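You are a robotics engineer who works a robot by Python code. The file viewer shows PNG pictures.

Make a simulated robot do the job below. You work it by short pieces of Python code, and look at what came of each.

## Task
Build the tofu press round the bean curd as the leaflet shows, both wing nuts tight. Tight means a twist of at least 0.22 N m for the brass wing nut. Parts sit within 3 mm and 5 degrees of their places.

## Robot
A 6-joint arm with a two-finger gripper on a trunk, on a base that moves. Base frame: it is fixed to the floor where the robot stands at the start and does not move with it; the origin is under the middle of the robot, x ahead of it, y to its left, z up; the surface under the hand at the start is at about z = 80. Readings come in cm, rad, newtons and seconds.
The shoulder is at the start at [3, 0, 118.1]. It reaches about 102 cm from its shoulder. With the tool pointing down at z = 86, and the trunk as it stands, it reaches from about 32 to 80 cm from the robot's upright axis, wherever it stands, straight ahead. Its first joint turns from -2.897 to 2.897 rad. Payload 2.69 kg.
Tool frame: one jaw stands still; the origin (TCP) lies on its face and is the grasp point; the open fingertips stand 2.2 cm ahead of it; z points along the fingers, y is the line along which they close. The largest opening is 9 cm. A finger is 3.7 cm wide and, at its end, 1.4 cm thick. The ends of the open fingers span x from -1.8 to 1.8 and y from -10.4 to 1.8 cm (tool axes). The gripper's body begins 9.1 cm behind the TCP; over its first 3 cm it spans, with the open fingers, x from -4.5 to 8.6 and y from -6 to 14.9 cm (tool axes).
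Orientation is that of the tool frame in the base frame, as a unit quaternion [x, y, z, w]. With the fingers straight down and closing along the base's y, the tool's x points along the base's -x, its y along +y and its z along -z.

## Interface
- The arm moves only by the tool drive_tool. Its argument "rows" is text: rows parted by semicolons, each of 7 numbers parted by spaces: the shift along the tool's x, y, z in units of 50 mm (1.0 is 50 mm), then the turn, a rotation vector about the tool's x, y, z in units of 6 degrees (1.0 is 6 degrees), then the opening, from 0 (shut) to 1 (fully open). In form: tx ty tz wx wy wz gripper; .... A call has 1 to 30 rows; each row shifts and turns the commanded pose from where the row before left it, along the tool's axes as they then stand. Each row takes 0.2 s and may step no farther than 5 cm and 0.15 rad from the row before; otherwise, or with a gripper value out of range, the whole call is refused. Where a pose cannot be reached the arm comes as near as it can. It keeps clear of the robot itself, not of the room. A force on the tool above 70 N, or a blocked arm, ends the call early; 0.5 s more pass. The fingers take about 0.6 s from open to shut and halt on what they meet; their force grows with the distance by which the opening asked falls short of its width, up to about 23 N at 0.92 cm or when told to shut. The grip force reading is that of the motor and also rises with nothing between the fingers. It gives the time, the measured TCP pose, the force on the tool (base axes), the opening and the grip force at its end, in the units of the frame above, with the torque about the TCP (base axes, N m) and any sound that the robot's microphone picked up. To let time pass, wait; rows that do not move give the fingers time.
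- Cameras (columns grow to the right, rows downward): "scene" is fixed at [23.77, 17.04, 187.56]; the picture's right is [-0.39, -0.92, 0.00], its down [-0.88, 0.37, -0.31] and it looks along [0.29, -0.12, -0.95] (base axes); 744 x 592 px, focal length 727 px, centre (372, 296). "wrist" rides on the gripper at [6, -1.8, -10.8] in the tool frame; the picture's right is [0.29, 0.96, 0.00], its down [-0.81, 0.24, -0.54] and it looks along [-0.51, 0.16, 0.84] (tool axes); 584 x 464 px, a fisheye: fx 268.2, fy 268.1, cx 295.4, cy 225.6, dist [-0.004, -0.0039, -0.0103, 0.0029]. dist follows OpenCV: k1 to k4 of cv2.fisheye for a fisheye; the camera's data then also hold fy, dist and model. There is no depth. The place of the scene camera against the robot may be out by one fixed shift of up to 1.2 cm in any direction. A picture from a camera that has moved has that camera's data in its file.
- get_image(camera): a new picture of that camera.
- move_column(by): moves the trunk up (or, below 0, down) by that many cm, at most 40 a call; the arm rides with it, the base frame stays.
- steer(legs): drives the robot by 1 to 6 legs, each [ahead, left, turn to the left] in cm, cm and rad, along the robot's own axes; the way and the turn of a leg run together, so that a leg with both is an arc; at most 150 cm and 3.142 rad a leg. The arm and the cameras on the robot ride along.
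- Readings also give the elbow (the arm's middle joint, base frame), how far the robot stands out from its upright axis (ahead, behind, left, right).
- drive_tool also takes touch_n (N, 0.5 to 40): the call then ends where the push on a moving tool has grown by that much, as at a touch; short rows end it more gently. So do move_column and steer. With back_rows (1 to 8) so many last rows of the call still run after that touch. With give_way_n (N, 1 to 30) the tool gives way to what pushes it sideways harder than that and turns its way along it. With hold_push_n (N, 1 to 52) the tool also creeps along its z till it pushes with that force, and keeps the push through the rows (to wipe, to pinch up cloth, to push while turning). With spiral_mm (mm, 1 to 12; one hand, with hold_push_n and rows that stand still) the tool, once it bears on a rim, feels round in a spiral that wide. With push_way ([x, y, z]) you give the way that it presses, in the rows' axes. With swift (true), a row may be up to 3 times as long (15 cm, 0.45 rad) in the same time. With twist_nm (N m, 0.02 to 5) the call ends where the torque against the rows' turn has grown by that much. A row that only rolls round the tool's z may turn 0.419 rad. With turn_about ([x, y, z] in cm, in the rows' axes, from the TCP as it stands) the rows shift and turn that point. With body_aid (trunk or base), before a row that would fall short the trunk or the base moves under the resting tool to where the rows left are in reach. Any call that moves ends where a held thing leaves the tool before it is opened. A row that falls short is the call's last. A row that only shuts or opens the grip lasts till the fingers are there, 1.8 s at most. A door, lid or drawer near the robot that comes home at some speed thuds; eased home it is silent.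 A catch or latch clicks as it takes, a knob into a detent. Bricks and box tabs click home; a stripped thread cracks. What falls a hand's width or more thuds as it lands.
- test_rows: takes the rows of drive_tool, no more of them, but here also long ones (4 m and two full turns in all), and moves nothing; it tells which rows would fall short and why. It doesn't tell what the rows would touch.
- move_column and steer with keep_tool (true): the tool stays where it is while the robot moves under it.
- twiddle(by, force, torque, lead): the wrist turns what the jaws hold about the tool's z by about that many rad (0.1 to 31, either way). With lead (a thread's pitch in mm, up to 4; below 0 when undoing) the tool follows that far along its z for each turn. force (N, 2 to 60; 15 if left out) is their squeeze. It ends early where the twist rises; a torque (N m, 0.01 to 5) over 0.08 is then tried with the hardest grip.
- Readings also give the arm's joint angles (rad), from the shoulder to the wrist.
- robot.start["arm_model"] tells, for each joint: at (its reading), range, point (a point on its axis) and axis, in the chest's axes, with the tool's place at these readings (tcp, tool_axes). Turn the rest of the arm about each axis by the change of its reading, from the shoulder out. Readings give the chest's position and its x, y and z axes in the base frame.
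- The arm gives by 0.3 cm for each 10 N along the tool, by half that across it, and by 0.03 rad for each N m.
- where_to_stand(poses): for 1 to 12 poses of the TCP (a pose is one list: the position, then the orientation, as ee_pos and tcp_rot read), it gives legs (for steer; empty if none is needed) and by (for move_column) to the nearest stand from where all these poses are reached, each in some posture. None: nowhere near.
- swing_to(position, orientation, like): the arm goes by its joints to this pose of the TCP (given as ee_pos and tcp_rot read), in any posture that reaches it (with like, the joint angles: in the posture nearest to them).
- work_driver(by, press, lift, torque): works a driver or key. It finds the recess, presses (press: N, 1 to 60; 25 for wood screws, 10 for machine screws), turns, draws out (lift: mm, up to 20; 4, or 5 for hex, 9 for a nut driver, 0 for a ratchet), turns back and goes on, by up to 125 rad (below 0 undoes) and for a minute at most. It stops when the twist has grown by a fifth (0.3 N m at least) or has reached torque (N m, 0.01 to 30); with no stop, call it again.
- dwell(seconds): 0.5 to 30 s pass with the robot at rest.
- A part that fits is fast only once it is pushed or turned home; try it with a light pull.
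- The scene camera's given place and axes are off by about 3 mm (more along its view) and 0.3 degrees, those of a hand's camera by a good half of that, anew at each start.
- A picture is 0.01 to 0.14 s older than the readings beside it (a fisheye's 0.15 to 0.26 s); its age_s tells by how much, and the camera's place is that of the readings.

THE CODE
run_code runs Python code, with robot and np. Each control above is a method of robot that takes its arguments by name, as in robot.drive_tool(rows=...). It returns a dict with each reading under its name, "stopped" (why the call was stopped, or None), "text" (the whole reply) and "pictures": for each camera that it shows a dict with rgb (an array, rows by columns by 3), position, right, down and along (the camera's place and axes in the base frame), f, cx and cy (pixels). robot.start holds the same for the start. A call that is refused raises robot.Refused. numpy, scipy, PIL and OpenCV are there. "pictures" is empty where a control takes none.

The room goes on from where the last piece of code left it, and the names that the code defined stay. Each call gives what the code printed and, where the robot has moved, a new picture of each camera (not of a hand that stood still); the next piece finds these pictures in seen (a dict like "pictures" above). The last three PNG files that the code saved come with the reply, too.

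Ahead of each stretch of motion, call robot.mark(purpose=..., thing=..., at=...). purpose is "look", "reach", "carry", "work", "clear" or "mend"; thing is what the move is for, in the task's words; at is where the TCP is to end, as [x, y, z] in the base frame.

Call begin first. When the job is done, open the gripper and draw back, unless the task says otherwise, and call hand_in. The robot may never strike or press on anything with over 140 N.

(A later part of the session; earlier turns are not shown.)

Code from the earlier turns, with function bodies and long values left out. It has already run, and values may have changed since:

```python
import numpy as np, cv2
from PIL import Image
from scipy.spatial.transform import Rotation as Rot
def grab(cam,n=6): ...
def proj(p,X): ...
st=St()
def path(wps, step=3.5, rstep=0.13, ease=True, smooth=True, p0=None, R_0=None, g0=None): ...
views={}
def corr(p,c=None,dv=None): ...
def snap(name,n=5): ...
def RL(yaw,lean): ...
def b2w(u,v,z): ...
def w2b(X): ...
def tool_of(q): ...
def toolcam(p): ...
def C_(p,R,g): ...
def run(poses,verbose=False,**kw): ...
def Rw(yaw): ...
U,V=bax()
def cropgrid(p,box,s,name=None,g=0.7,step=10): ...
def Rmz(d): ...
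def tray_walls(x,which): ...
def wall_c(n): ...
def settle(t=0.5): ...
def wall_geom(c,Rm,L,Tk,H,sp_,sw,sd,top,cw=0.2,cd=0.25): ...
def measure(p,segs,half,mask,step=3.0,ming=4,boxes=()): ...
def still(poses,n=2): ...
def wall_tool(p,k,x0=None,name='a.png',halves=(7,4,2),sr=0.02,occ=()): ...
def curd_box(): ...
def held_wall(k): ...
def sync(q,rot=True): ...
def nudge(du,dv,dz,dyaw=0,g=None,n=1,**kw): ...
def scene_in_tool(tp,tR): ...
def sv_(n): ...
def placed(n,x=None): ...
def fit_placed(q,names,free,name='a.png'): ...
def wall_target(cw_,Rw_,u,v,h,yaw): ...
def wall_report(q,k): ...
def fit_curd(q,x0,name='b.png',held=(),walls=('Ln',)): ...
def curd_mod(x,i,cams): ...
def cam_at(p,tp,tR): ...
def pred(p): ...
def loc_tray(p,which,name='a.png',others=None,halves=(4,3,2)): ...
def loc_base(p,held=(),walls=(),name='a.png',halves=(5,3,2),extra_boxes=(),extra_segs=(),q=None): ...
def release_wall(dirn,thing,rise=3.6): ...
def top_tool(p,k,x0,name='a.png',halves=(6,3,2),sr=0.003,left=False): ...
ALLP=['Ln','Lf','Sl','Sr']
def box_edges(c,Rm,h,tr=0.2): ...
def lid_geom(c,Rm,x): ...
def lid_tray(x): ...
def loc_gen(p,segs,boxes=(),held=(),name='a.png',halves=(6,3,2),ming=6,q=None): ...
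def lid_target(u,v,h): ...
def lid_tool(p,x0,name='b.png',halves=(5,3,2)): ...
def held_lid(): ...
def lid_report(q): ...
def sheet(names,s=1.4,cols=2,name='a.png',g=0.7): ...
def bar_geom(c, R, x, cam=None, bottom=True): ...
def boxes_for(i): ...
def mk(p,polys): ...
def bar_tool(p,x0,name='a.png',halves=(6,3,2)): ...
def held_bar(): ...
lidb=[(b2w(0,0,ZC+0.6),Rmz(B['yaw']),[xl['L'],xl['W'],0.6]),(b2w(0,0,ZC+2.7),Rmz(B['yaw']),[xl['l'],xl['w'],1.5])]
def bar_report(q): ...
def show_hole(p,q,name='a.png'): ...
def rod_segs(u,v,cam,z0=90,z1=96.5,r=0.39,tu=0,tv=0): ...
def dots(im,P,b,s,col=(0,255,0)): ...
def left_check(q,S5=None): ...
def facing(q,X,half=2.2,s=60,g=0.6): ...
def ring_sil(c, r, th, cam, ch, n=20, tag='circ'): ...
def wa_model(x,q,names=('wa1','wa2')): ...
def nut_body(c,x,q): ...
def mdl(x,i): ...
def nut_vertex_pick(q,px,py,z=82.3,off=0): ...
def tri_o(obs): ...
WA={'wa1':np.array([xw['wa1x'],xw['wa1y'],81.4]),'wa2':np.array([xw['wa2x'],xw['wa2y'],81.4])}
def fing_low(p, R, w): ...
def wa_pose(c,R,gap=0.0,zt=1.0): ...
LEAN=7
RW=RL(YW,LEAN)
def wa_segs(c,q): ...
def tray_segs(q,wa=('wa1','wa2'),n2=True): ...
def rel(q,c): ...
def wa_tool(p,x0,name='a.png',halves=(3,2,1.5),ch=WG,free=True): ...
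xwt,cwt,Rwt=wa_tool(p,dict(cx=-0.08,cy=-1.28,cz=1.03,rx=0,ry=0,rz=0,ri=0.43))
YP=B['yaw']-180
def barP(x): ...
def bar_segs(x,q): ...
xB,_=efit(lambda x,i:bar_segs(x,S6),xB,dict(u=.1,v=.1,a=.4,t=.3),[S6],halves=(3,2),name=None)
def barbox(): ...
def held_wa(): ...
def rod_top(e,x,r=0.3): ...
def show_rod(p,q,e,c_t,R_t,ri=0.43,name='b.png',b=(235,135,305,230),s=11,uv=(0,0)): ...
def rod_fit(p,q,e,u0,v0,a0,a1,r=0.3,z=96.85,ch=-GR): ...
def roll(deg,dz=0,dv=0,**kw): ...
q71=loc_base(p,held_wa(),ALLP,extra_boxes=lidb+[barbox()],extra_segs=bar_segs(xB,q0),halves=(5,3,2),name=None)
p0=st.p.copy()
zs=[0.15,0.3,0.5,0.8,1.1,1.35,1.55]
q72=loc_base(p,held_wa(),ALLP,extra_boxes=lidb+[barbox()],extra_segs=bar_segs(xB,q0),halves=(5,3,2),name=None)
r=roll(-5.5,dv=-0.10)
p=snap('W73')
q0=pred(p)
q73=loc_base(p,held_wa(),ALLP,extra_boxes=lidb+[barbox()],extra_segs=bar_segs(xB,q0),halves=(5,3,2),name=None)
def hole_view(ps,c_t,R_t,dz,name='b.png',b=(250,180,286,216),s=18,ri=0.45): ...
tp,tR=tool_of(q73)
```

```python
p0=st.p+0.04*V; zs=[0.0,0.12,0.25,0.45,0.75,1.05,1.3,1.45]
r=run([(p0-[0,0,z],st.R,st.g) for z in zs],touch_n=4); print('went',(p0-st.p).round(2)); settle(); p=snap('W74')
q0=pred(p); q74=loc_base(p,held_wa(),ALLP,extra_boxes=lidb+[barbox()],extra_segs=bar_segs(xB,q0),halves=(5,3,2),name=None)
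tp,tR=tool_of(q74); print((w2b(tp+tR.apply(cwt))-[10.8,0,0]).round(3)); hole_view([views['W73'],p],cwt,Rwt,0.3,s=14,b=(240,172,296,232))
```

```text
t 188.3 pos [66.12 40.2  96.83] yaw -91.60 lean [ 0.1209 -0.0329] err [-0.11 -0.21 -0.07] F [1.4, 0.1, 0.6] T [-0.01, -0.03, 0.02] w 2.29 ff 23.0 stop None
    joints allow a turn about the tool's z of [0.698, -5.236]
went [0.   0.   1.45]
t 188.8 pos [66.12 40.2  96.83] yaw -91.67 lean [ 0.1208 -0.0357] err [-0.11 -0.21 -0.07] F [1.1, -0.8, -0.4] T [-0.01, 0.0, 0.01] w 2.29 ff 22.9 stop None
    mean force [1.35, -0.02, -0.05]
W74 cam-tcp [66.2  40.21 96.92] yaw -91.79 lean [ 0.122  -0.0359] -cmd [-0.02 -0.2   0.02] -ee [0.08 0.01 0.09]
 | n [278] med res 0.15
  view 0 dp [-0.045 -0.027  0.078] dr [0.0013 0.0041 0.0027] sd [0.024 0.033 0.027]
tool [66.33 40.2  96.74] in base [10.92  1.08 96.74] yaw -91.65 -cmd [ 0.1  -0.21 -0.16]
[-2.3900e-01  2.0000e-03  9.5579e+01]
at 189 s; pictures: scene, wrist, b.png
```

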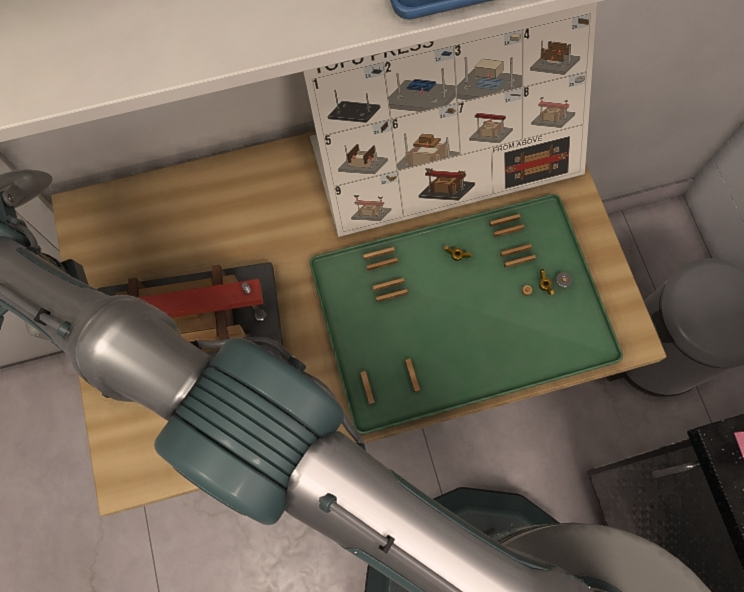

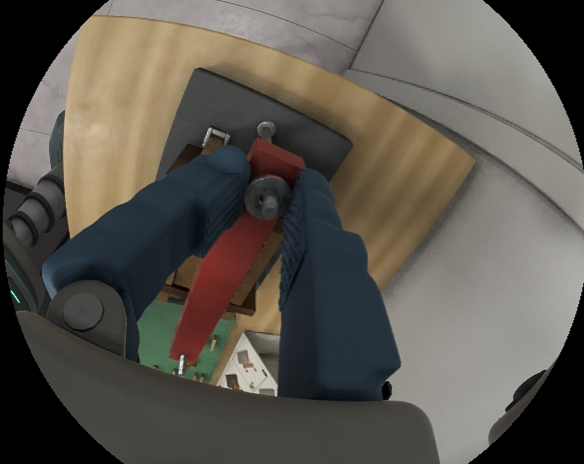

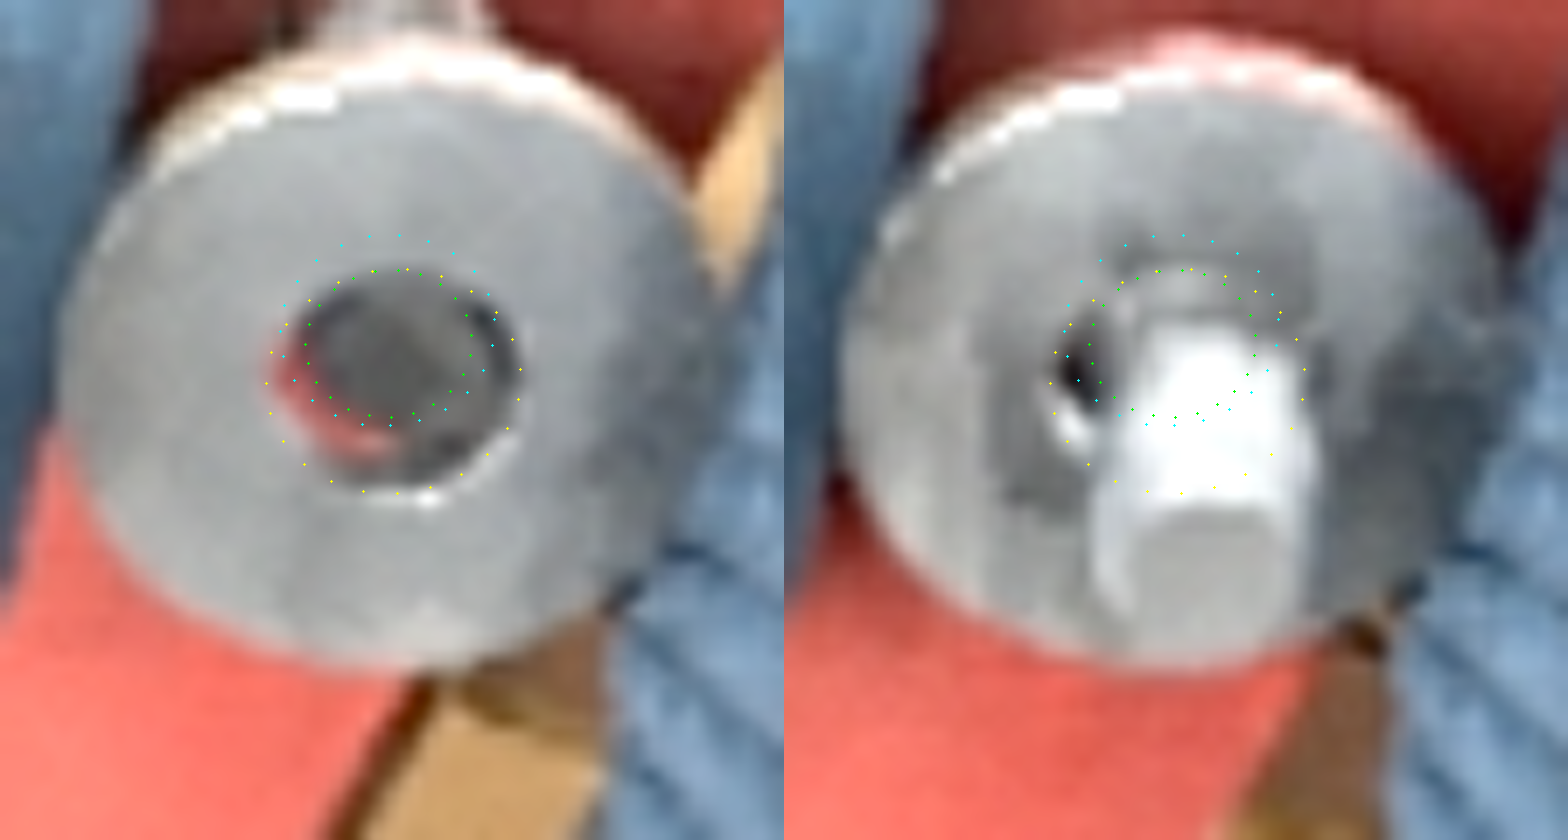

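```python
tp,tR=sync(q74,rot=False); Rt=st.R
robot.mark(purpose='clear',thing='washer',at=[float(a) for a in (tp+0.3*V+[0,0,3.0])])
ps=[(st.p+0.1*V,st.R,0.35),(st.p+0.3*V,st.R,0.35),(st.p+0.3*V+[0,0,0.6],st.R,0.35),(st.p+0.3*V+[0,0,1.8],st.R,0.35),(st.p+0.3*V+[0,0,3.0],st.R,0.35)]
r=run(ps); pa=grab('wrist',1)
pw=wa_pose(WA['wa2'],RW,0.2,1.05)
robot.mark(purpose='reach',thing='washer',at=[float(a) for a in pw])
st.d=np.array([0.38,0.06,-0.42]); Rc=Rot.from_rotvec([-0.006,0,0])*RW
ps=path([C_([58,27,99.6],RL(-93,LEAN),0.35),C_([51,5,97],RL(-95,LEAN),0.35),C_(pw+[0,3,7],Rc,0.35),C_(pw+[0,0.2,2.4],Rc,0.35)])
r=run(still(ps)); p=snap('W75')
q0=pred(p); q75=loc_gen(p,tray_segs(q0,('wa2',)),name='a.png',halves=(7,4,2,1.5),ming=4)
tp,tR=rel(q75,WA['wa2']); print('to go',(wa_pose(WA['wa2'],tR,0.2,1.05)-tp).round(2))
S7=corr(grab('scene',8)); cropgrid(S7,(60,285,130,350),12,'b.png',step=1000);
```

```text
t 190.4 pos [66.41 40.05 99.87] yaw -91.63 lean [ 0.1267 -0.0245] err [-0.11 -0.29 -0.03] F [0.4, 0.8, -0.7] T [-0.01, -0.03, 0.03] w 3.18 ff 0.1 stop None
    joints allow a turn about the tool's z of [0.698, -5.236]
t 196.0 pos [ 48.52 -26.21  85.01] yaw -95.67 lean [ 0.1221 -0.016 ] err [-0.   -0.06 -0.43] F [0.4, 0.5, 0.0] T [0.02, -0.03, -0.04] w 3.18 ff 0.0 stop None
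    mean force [0.3, -0.24, -0.08]
    joints allow a turn about the tool's z of [2.094, -3.84]
W75 cam-tcp [ 48.67 -26.2   85.04] yaw -95.82 lean [ 0.1231 -0.0142] -cmd [ 0.15 -0.06 -0.41] -ee [0.15 0.01 0.03]
 | n [89] med res 0.12
  view 0 dp [-0.015 -0.2   -0.108] dr [-0.0009  0.0004  0.0035] sd [0.029 0.034 0.02 ]
tool [ 48.9  -26.29  84.92] yaw -95.62 -cmd [ 0.38 -0.14 -0.52]
in tool [ 0.02 -1.77  3.33] axis [ 0.123 -0.015 -0.992] low (np.float64(82.77), np.float64(82.69))
to go [-0.    0.01 -2.29]
at 196 s; pictures: scene, wrist, a.png, b.png
```

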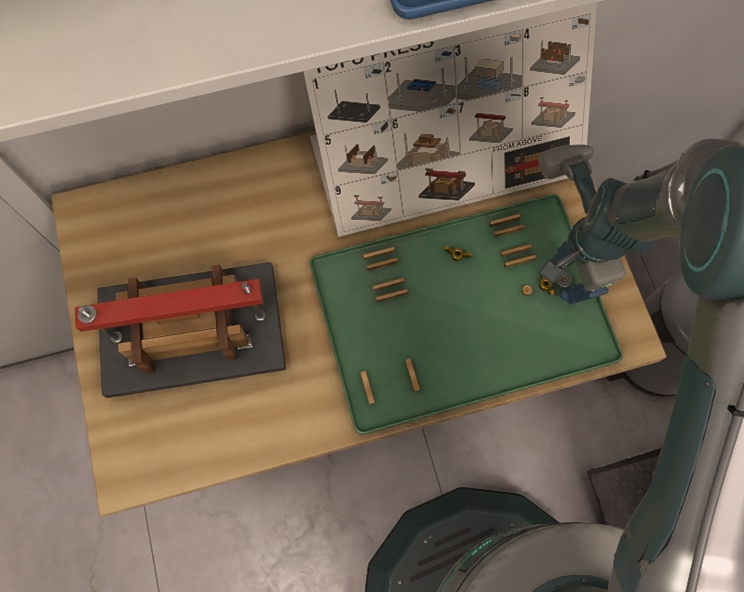

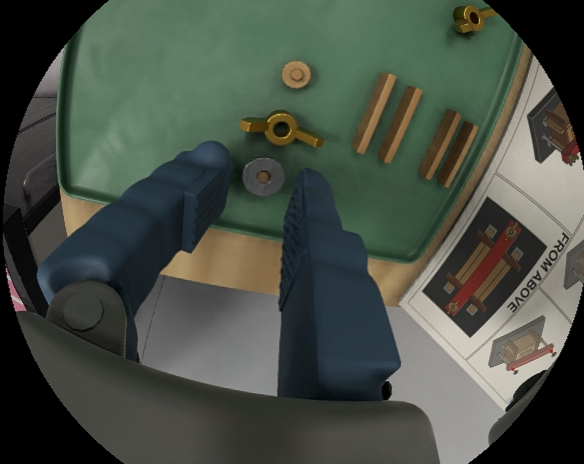

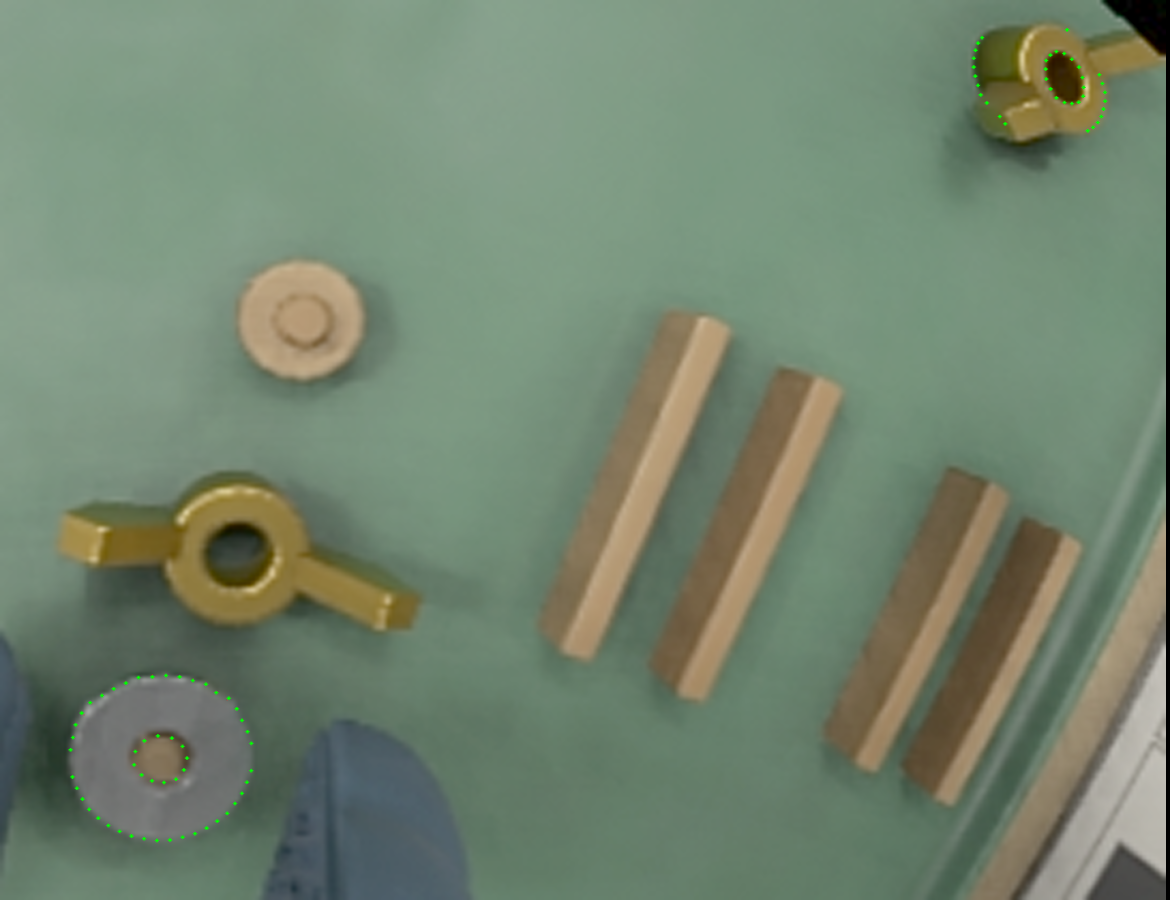

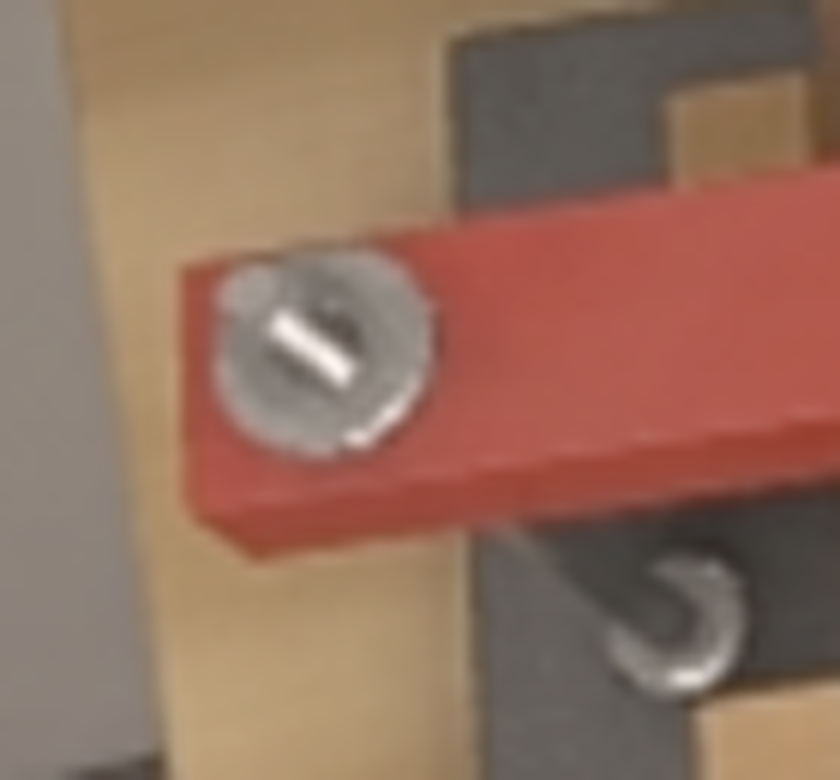

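```python
sync(q75,rot=False); dlt=wa_pose(WA['wa2'],tR,0.17,1.05)-tp; p0=st.p.copy()
ps=[(p0+[dlt[0],dlt[1],dlt[2]*f],st.R,0.35) for f in(0.25,0.55,0.8,0.93,1.0)]
r=run(ps,touch_n=3.5); settle(); p=snap('W76')
q0=pred(p); q76=loc_gen(p,tray_segs(q0,('wa2',)),name=None,halves=(5,3,2,1.5),ming=4)
tp,tR=rel(q76,WA['wa2']); dlt=wa_pose(WA['wa2'],tR,0.05,1.03)-tp; print('to go',dlt.round(2))
if not r['stopped'] and abs(dlt[0])<0.3 and abs(dlt[1])<0.3 and abs(dlt[2])<0.12:
    sync(q76,rot=False); p1=st.p+[dlt[0],0,max(dlt[2],0)]
    r=run([(p1,st.R,0.35),(p1,st.R,0.29),(p1,st.R,0.14),(p1,st.R,0.14)])
    robot.mark(purpose='carry',thing='washer',at=[float(a) for a in b2w(-10.8,1.2,96.7)])
    r=run(still([(p1+[0,0,z],st.R,0.14) for z in(0.25,0.7,1.6,3.0)],3)); p=snap('W77')
    xwt,cwt,Rwt=wa_tool(p,dict(cx=0.0,cy=-1.26,cz=1.03,rx=0,ry=0,rz=0,ri=0.43))
```

```text
t 197.5 pos [ 48.43 -26.21  82.82] yaw -95.76 lean [ 0.1209 -0.0146] err [-0.06 -0.08 -0.33] F [-0.8, -0.4, 0.2] T [0.03, -0.02, 0.03] w 3.18 ff 0.0 stop None
    joints allow a turn about the tool's z of [2.094, -3.84]
t 198.0 pos [ 48.43 -26.25  82.79] yaw -95.68 lean [ 0.1208 -0.0145] err [-0.06 -0.12 -0.36] F [-0.3, -0.2, -0.2] T [0.01, 0.01, 0.02] w 3.18 ff 0.1 stop None
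    mean force [-0.16, 0.12, -0.17]
W76 cam-tcp [ 48.54 -26.18  82.69] yaw -95.60 lean [ 0.1218 -0.0138] -cmd [ 0.05 -0.05 -0.45] -ee [ 0.11  0.07 -0.1 ]
 | n [56] med res 0.23
  view 0 dp [-0.005  0.174 -0.002] dr [ 0.0005 -0.      0.0032] sd [0.028 0.031 0.027]
tool [ 48.89 -26.09  82.62] yaw -95.42 -cmd [ 0.4   0.05 -0.53]
in tool [-0.18 -1.45  1.05] axis [ 0.122 -0.013 -0.992] low (np.float64(80.46), np.float64(80.4))
to go [-0.13 -0.17 -0.03]
t 199.3 pos [ 48.32 -26.18  82.78] yaw -95.84 lean [ 0.1167 -0.013 ] err [-0.04 -0.05 -0.37] F [0.0, 0.4, 0.1] T [-0.01, -0.01, 0.05] w 2.26 ff 23.3 stop None
    mean force [-0.13, 0.32, 0.09]
    joints allow a turn about the tool's z of [2.094, -3.84]
t 200.8 pos [ 48.34 -26.4   85.76] yaw -95.84 lean [ 0.1167 -0.013 ] err [-0.02 -0.27 -0.39] F [0.1, -1.3, 0.0] T [-0.04, 0.03, -0.01] w 2.26 ff 23.0 stop None
    mean force [-0.43, 0.23, 0.11]
    joints allow a turn about the tool's z of [2.094, -3.84]
W77 cam-tcp [ 48.39 -26.09  85.88] yaw -95.87 lean [ 0.1182 -0.0107] -cmd [ 0.03  0.05 -0.26] -ee [0.05 0.31 0.12]
cx=-0.171(0.026) cy=-1.266(0.006) cz=1.032(0.050) rx=-0.008(0.020) ry=-0.010(0.015) ri=0.431(0.006) | n [62] med res 0.12
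normal in tool [ 0.01   0.114 -0.993]
at 201 s; pictures: scene, wrist, a.png
```

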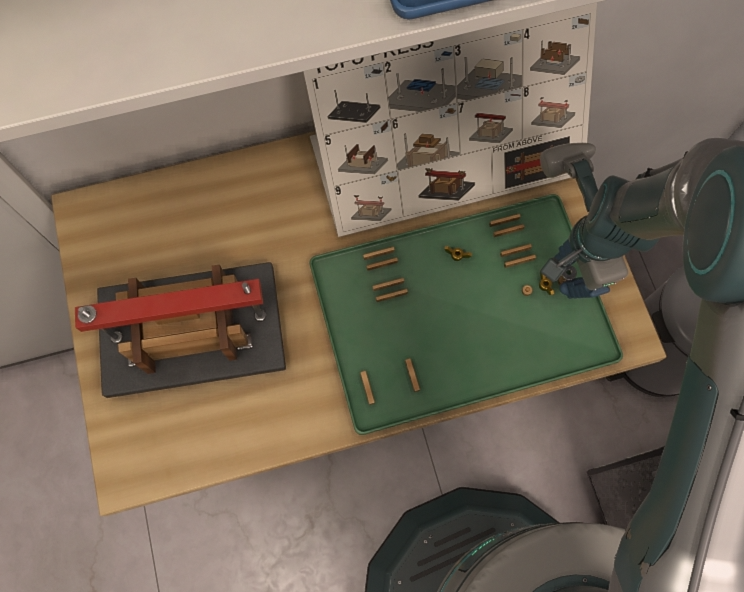

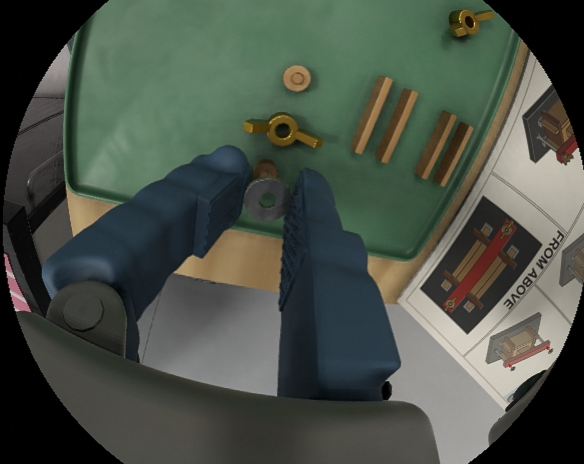

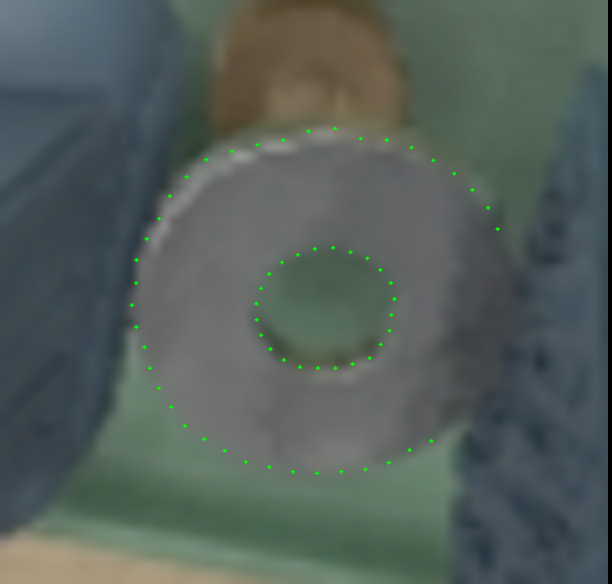

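```python
RP=RL(YP,LEAN); st.d=np.array([0.2,-0.05,-0.15])
pt=b2w(-10.8-0.45,0.0,97.55)-RP.apply(cwt); print(pt)
Rc=Rot.from_rotvec([-0.008,0,0])*RP
ps=path([C_([49.5,-21,91.5],RL(-97,LEAN),st.g),C_([55.5,3,99.6],RL(-101,LEAN),st.g),C_(pt-4*U-0.2*V+[0,0,1.2],Rc,st.g),C_(pt-1.2*U+[0,0,0.6],Rc,st.g)],step=3.3)+[C_(pt-0.4*U+[0,0,0.25],Rc,st.g),C_(pt,Rc,st.g)]
r=run(still(ps,3)); p=snap('W78')
q0=pred(p); q78=loc_base(p,held_wa(),ALLP,extra_boxes=lidb+[barbox()],extra_segs=bar_segs(xB,q0),halves=(7,4,2),name='a.png')
show_rod(p,q78,-1,cwt,Rwt,ri=0.45,b=(238,150,298,230),s=12)
```

```text
[61.10224166 18.83476392 98.72904903]
t 205.7 pos [60.77 18.61 98.87] yaw -103.51 lean [ 0.1176 -0.0267] err [-0.13 -0.27 -0.01] F [0.1, -0.3, 0.9] T [-0.01, 0.0, -0.03] w 2.26 ff 22.9 stop None
    mean force [-0.15, 0.14, 0.11]
    joints allow a turn about the tool's z of [0.698, -5.236]
W78 cam-tcp [60.87 18.7  98.82] yaw -103.54 lean [ 0.1182 -0.027 ] -cmd [-0.03 -0.19 -0.06] -ee [ 0.1   0.09 -0.05]
 | n [418] med res 0.31
  view 0 dp [0.032 0.19  0.028] dr [-0.0016  0.0029  0.0022] sd [0.011 0.026 0.015]
tool [61.12 19.01 98.76] in base [-10.91   1.1   98.76] yaw -103.40 -cmd [ 0.22  0.13 -0.12]
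held centre [-2.8600e-01 -3.0000e-02  9.7588e+01] normal [0.011 0.005 1.   ]
at 206 s; pictures: scene, wrist, a.png, b.png
```

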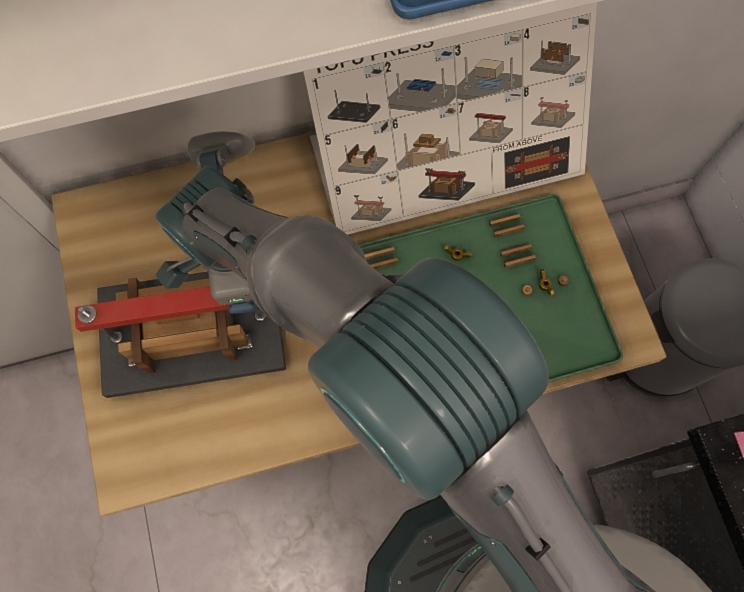

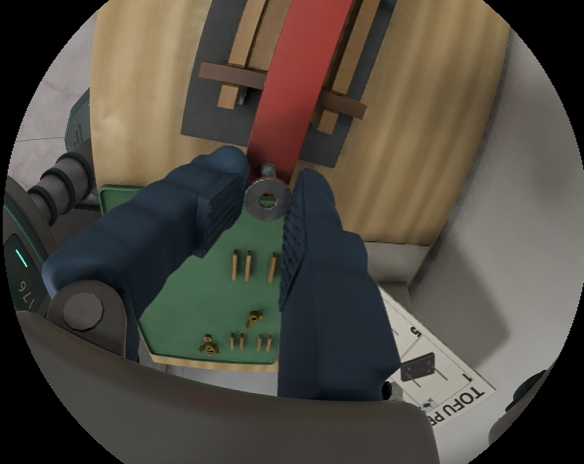

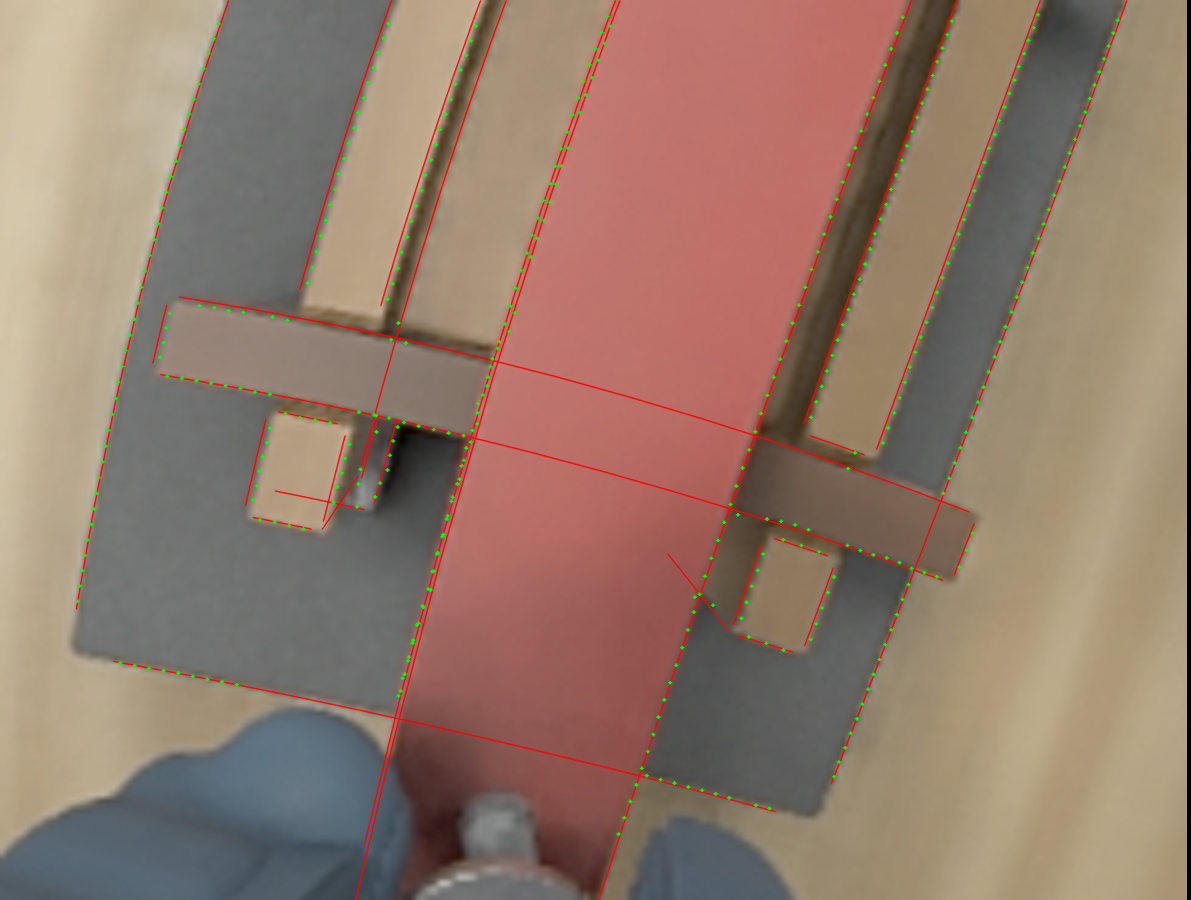

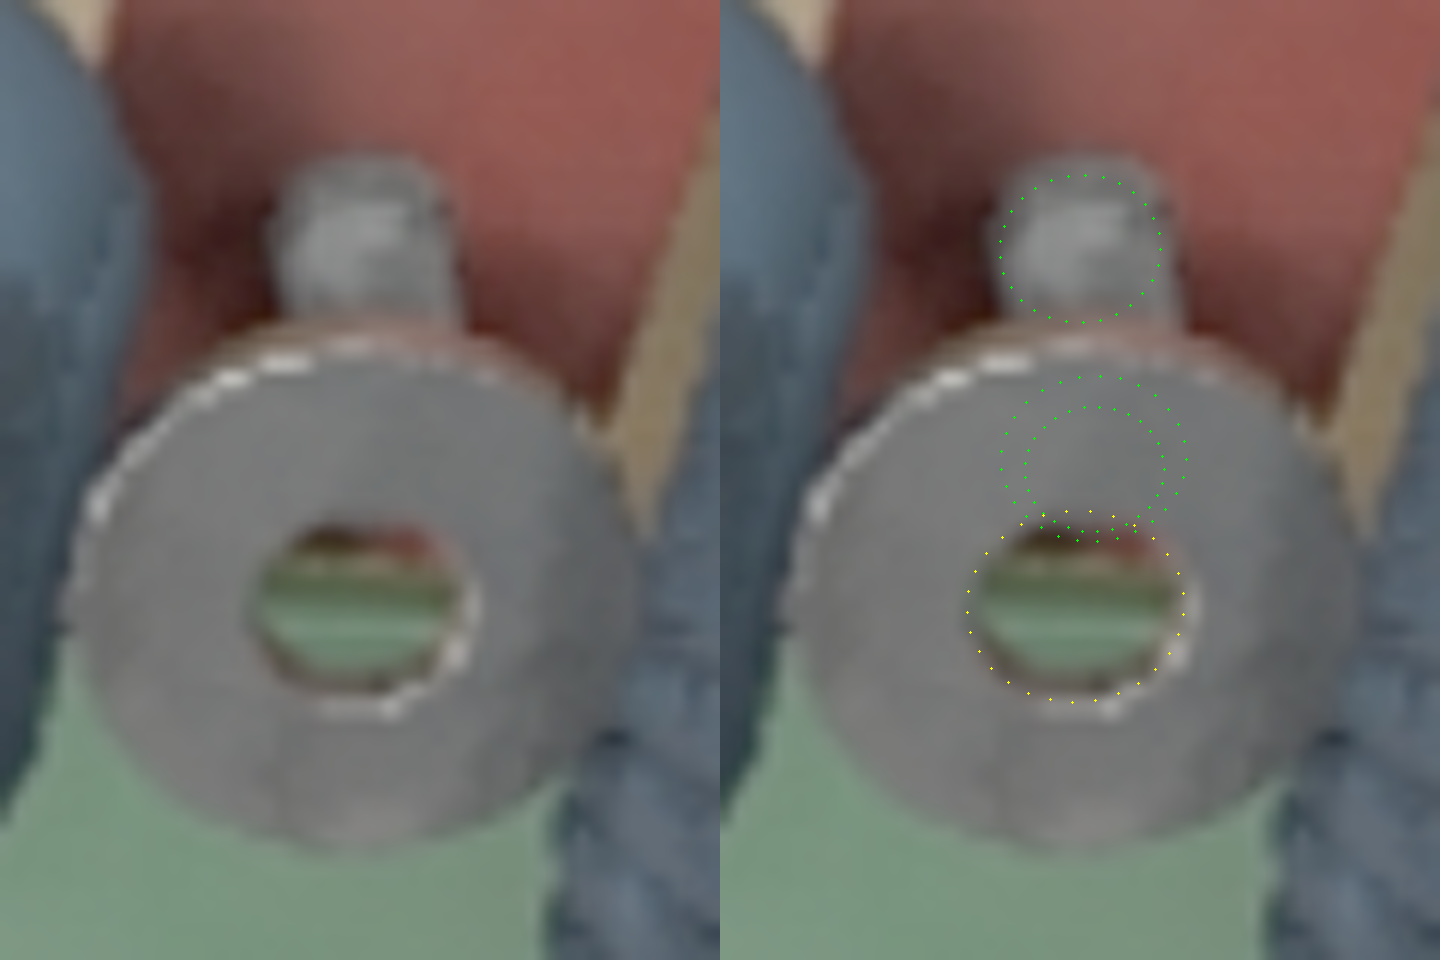

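```python
sync(q78,rot=False)
r=nudge(0.24,0.05,-0.4); p=snap('W79')
q0=pred(p); q79=loc_base(p,held_wa(),ALLP,extra_boxes=lidb+[barbox()],extra_segs=bar_segs(xB,q0),halves=(5,3,2),name=None)
tp,tR=tool_of(q79); print((w2b(tp+tR.apply(cwt))+[10.8,0,0]).round(3)); hole_view([views['W78'],p],cwt,Rwt,0.35,s=18,b=(246,178,288,220))
```

```text
t 206.4 pos [61.09 18.86 98.51] yaw -103.60 lean [ 0.1177 -0.0268] err [ 0.08 -0.25  0.03] F [0.4, 0.6, -0.1] T [-0.03, 0.03, 0.0] w 2.26 ff 23.1 stop None
    mean force [0.41, 0.01, 0.01]
    joints allow a turn about the tool's z of [0.698, -5.236]
joints [-0.34, 0.702, 0.0, 1.672, -0.11, 0.665, 2.232]
W79 cam-tcp [60.95 19.05 98.46] yaw -103.54 lean [ 0.119  -0.0279] -cmd [-0.06 -0.06 -0.02] -ee [-0.14  0.19 -0.05]
 | n [420] med res 0.35
  view 0 dp [ 0.042 -0.131  0.063] dr [-0.0009  0.0034  0.0022] sd [0.011 0.027 0.015]
tool [61.25 19.09 98.43] in base [-10.79   1.21  98.43] yaw -103.40 -cmd [ 0.24 -0.01 -0.05]
[-1.7500e-01  7.5000e-02  9.7251e+01]
at 206 s; pictures: scene, wrist, b.png
```

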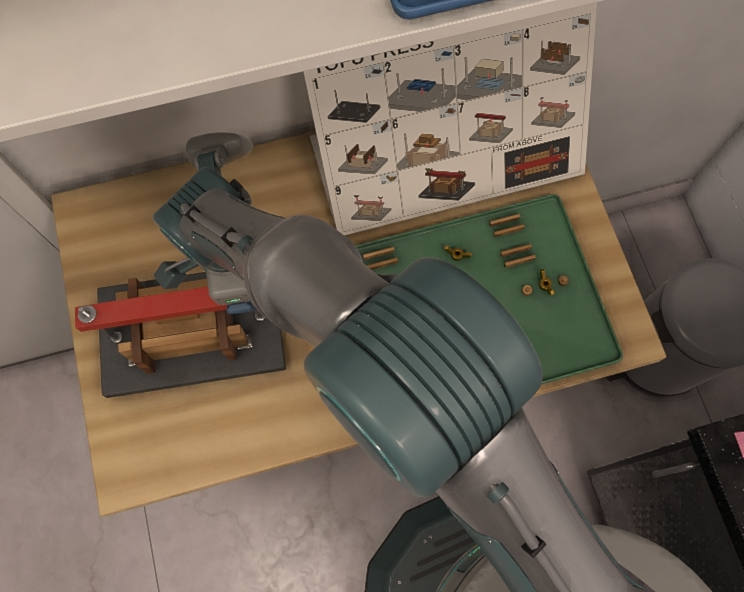

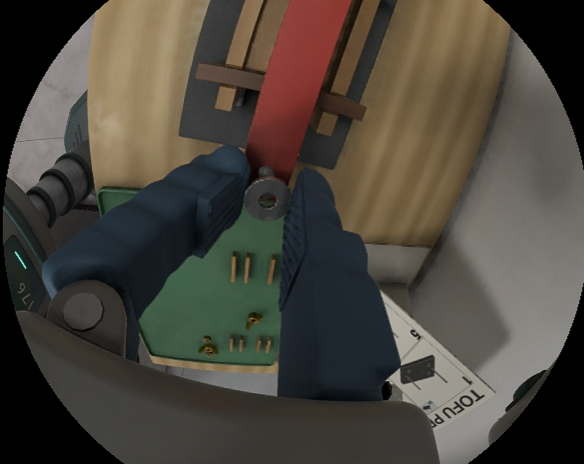

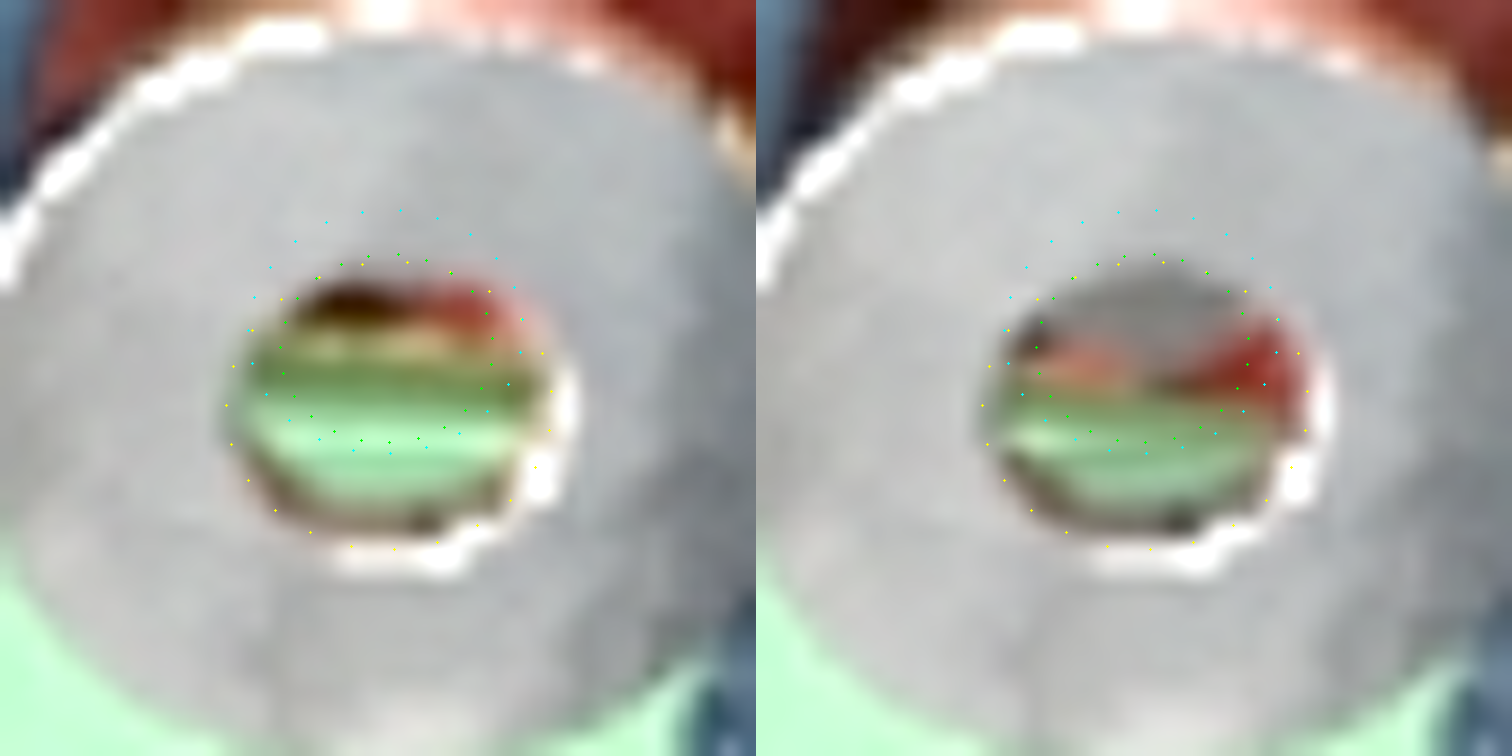

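```python
st.d=tool_of(q79)[0]-views['W79']['cmd'][0]
r=roll(8.5,dz=-0.12); p=snap('W80')
q0=pred(p); q80=loc_base(p,held_wa(),ALLP,extra_boxes=lidb+[barbox()],extra_segs=bar_segs(xB,q0),halves=(5,3,2),name=None)
tp,tR=tool_of(q80); print((w2b(tp+tR.apply(cwt))+[10.8,0,0]).round(3)); hole_view([views['W79'],p],cwt,Rwt,0.35,s=18,b=(246,178,288,220))
```

```text
t 207.1 pos [60.9  18.95 98.29] yaw -112.35 lean [ 0.1169 -0.0346] err [-0.11 -0.16 -0.07] F [0.0, 0.2, 0.3] T [0.0, -0.01, -0.03] w 2.26 ff 22.9 stop None
    mean force [0.17, -0.04, 0.13]
    joints allow a turn about the tool's z of [0.524, -5.411]
W80 cam-tcp [61.09 19.01 98.25] yaw -112.33 lean [ 0.1183 -0.0339] -cmd [ 0.08 -0.09 -0.11] -ee [ 0.19  0.06 -0.04]
 | n [398] med res 0.31
  view 0 dp [-0.105 -0.054 -0.094] dr [-0.0001  0.0025  0.0142] sd [0.011 0.024 0.015]
tool [61.21 19.05 98.21] in base [-10.85   1.18  98.21] yaw -111.51 -cmd [ 0.2  -0.06 -0.15]
[-5.4000e-02  3.9000e-02  9.7033e+01]
at 207 s; pictures: scene, wrist, b.png
```

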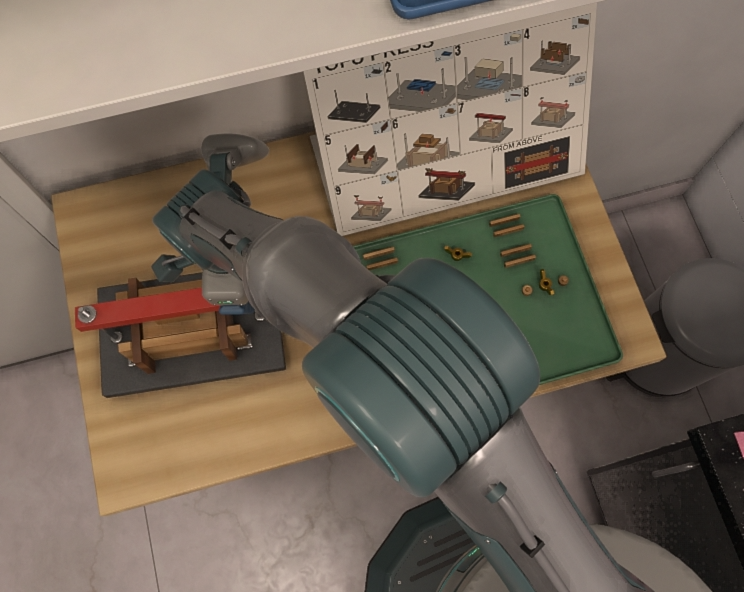

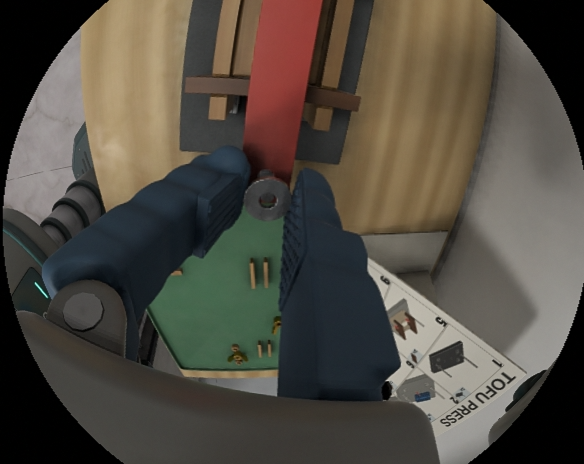

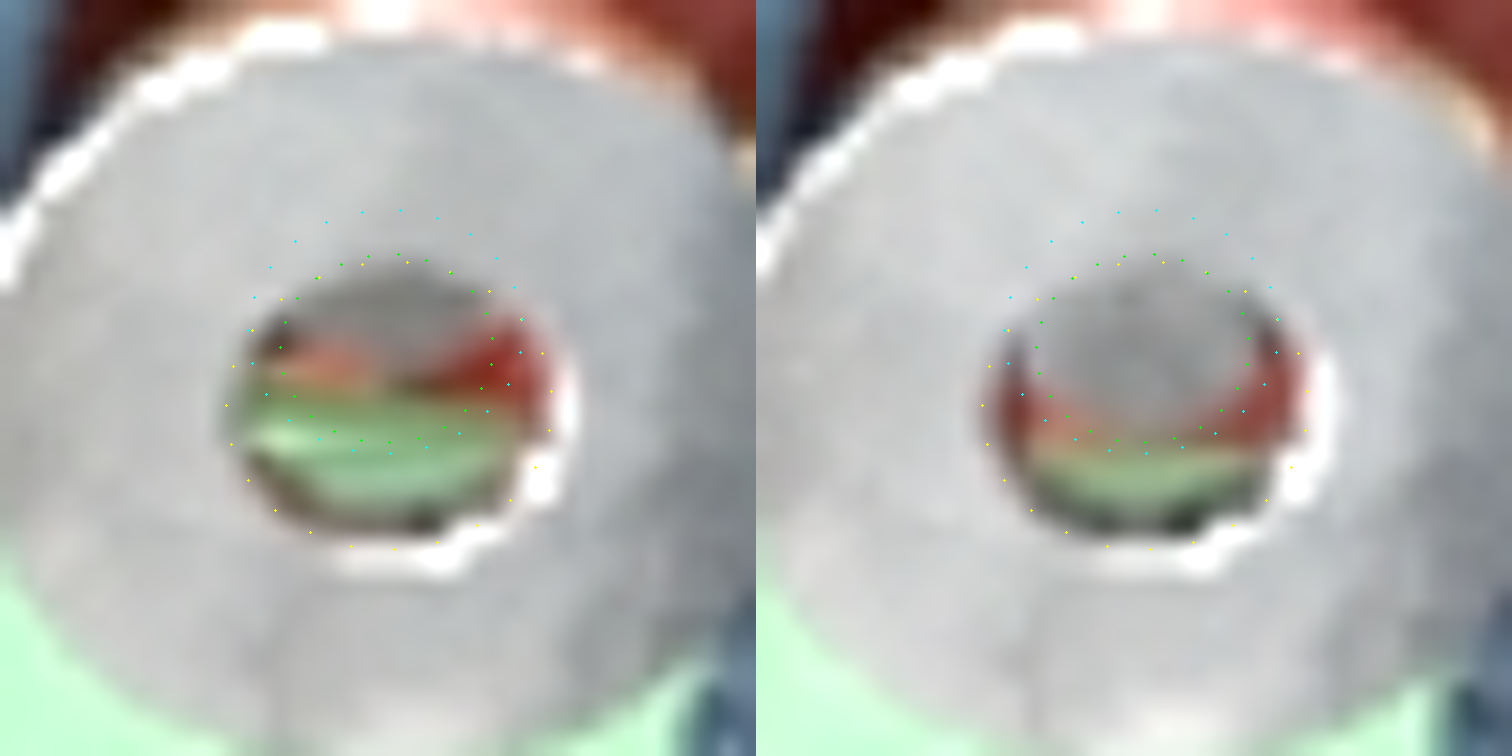

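```python
st.d=tool_of(q80)[0]-views['W80']['cmd'][0]
p0=st.p.copy(); R1=st.R*Rot.from_euler('z',3.0,degrees=True); zs=[0.0,0.1,0.22,0.45,0.75,1.05,1.3,1.5]
r=run([(p0-[0,0,z],R1,st.g) for z in zs],touch_n=4); print('went',(p0-st.p).round(2)); settle(); p=snap('W81')
q0=pred(p); q81=loc_base(p,held_wa(),ALLP,extra_boxes=lidb+[barbox()],extra_segs=bar_segs(xB,q0),halves=(5,3,2),name=None)
tp,tR=tool_of(q81); print((w2b(tp+tR.apply(cwt))+[10.8,0,0]).round(3)); hole_view([views['W80'],p],cwt,Rwt,0.3,s=14,b=(240,172,296,232))
```

```text
t 209.1 pos [60.76 18.83 96.87] yaw -115.28 lean [ 0.1189 -0.0309] err [-0.25 -0.28  0.01] F [-1.3, -2.2, 0.9] T [-0.01, 0.07, 0.06] w 2.26 ff 23.3 stop None
    joints allow a turn about the tool's z of [0.524, -5.411]
went [0.  0.  1.5]
t 209.6 pos [60.76 18.83 96.86] yaw -115.28 lean [ 0.1189 -0.0309] err [-0.25 -0.28  0.  ] F [-1.7, -1.7, 0.8] T [-0.01, 0.02, 0.07] w 2.26 ff 23.2 stop None
    mean force [-1.38, -1.89, 1.3]
W81 cam-tcp [60.94 19.   96.67] yaw -115.40 lean [ 0.1172 -0.0313] -cmd [-0.07 -0.11 -0.19] -ee [ 0.18  0.17 -0.19]
 | n [394] med res 0.34
  view 0 dp [ 0.028  0.052 -0.03 ] dr [-0.0009  0.0033  0.0032] sd [0.01  0.025 0.014]
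tool [61.22 19.09 96.69] in base [-10.8    1.19  96.69] yaw -115.20 -cmd [ 0.21 -0.02 -0.17]
[7.2000e-02 4.2000e-02 9.5511e+01]
at 210 s; pictures: scene, wrist, b.png
```

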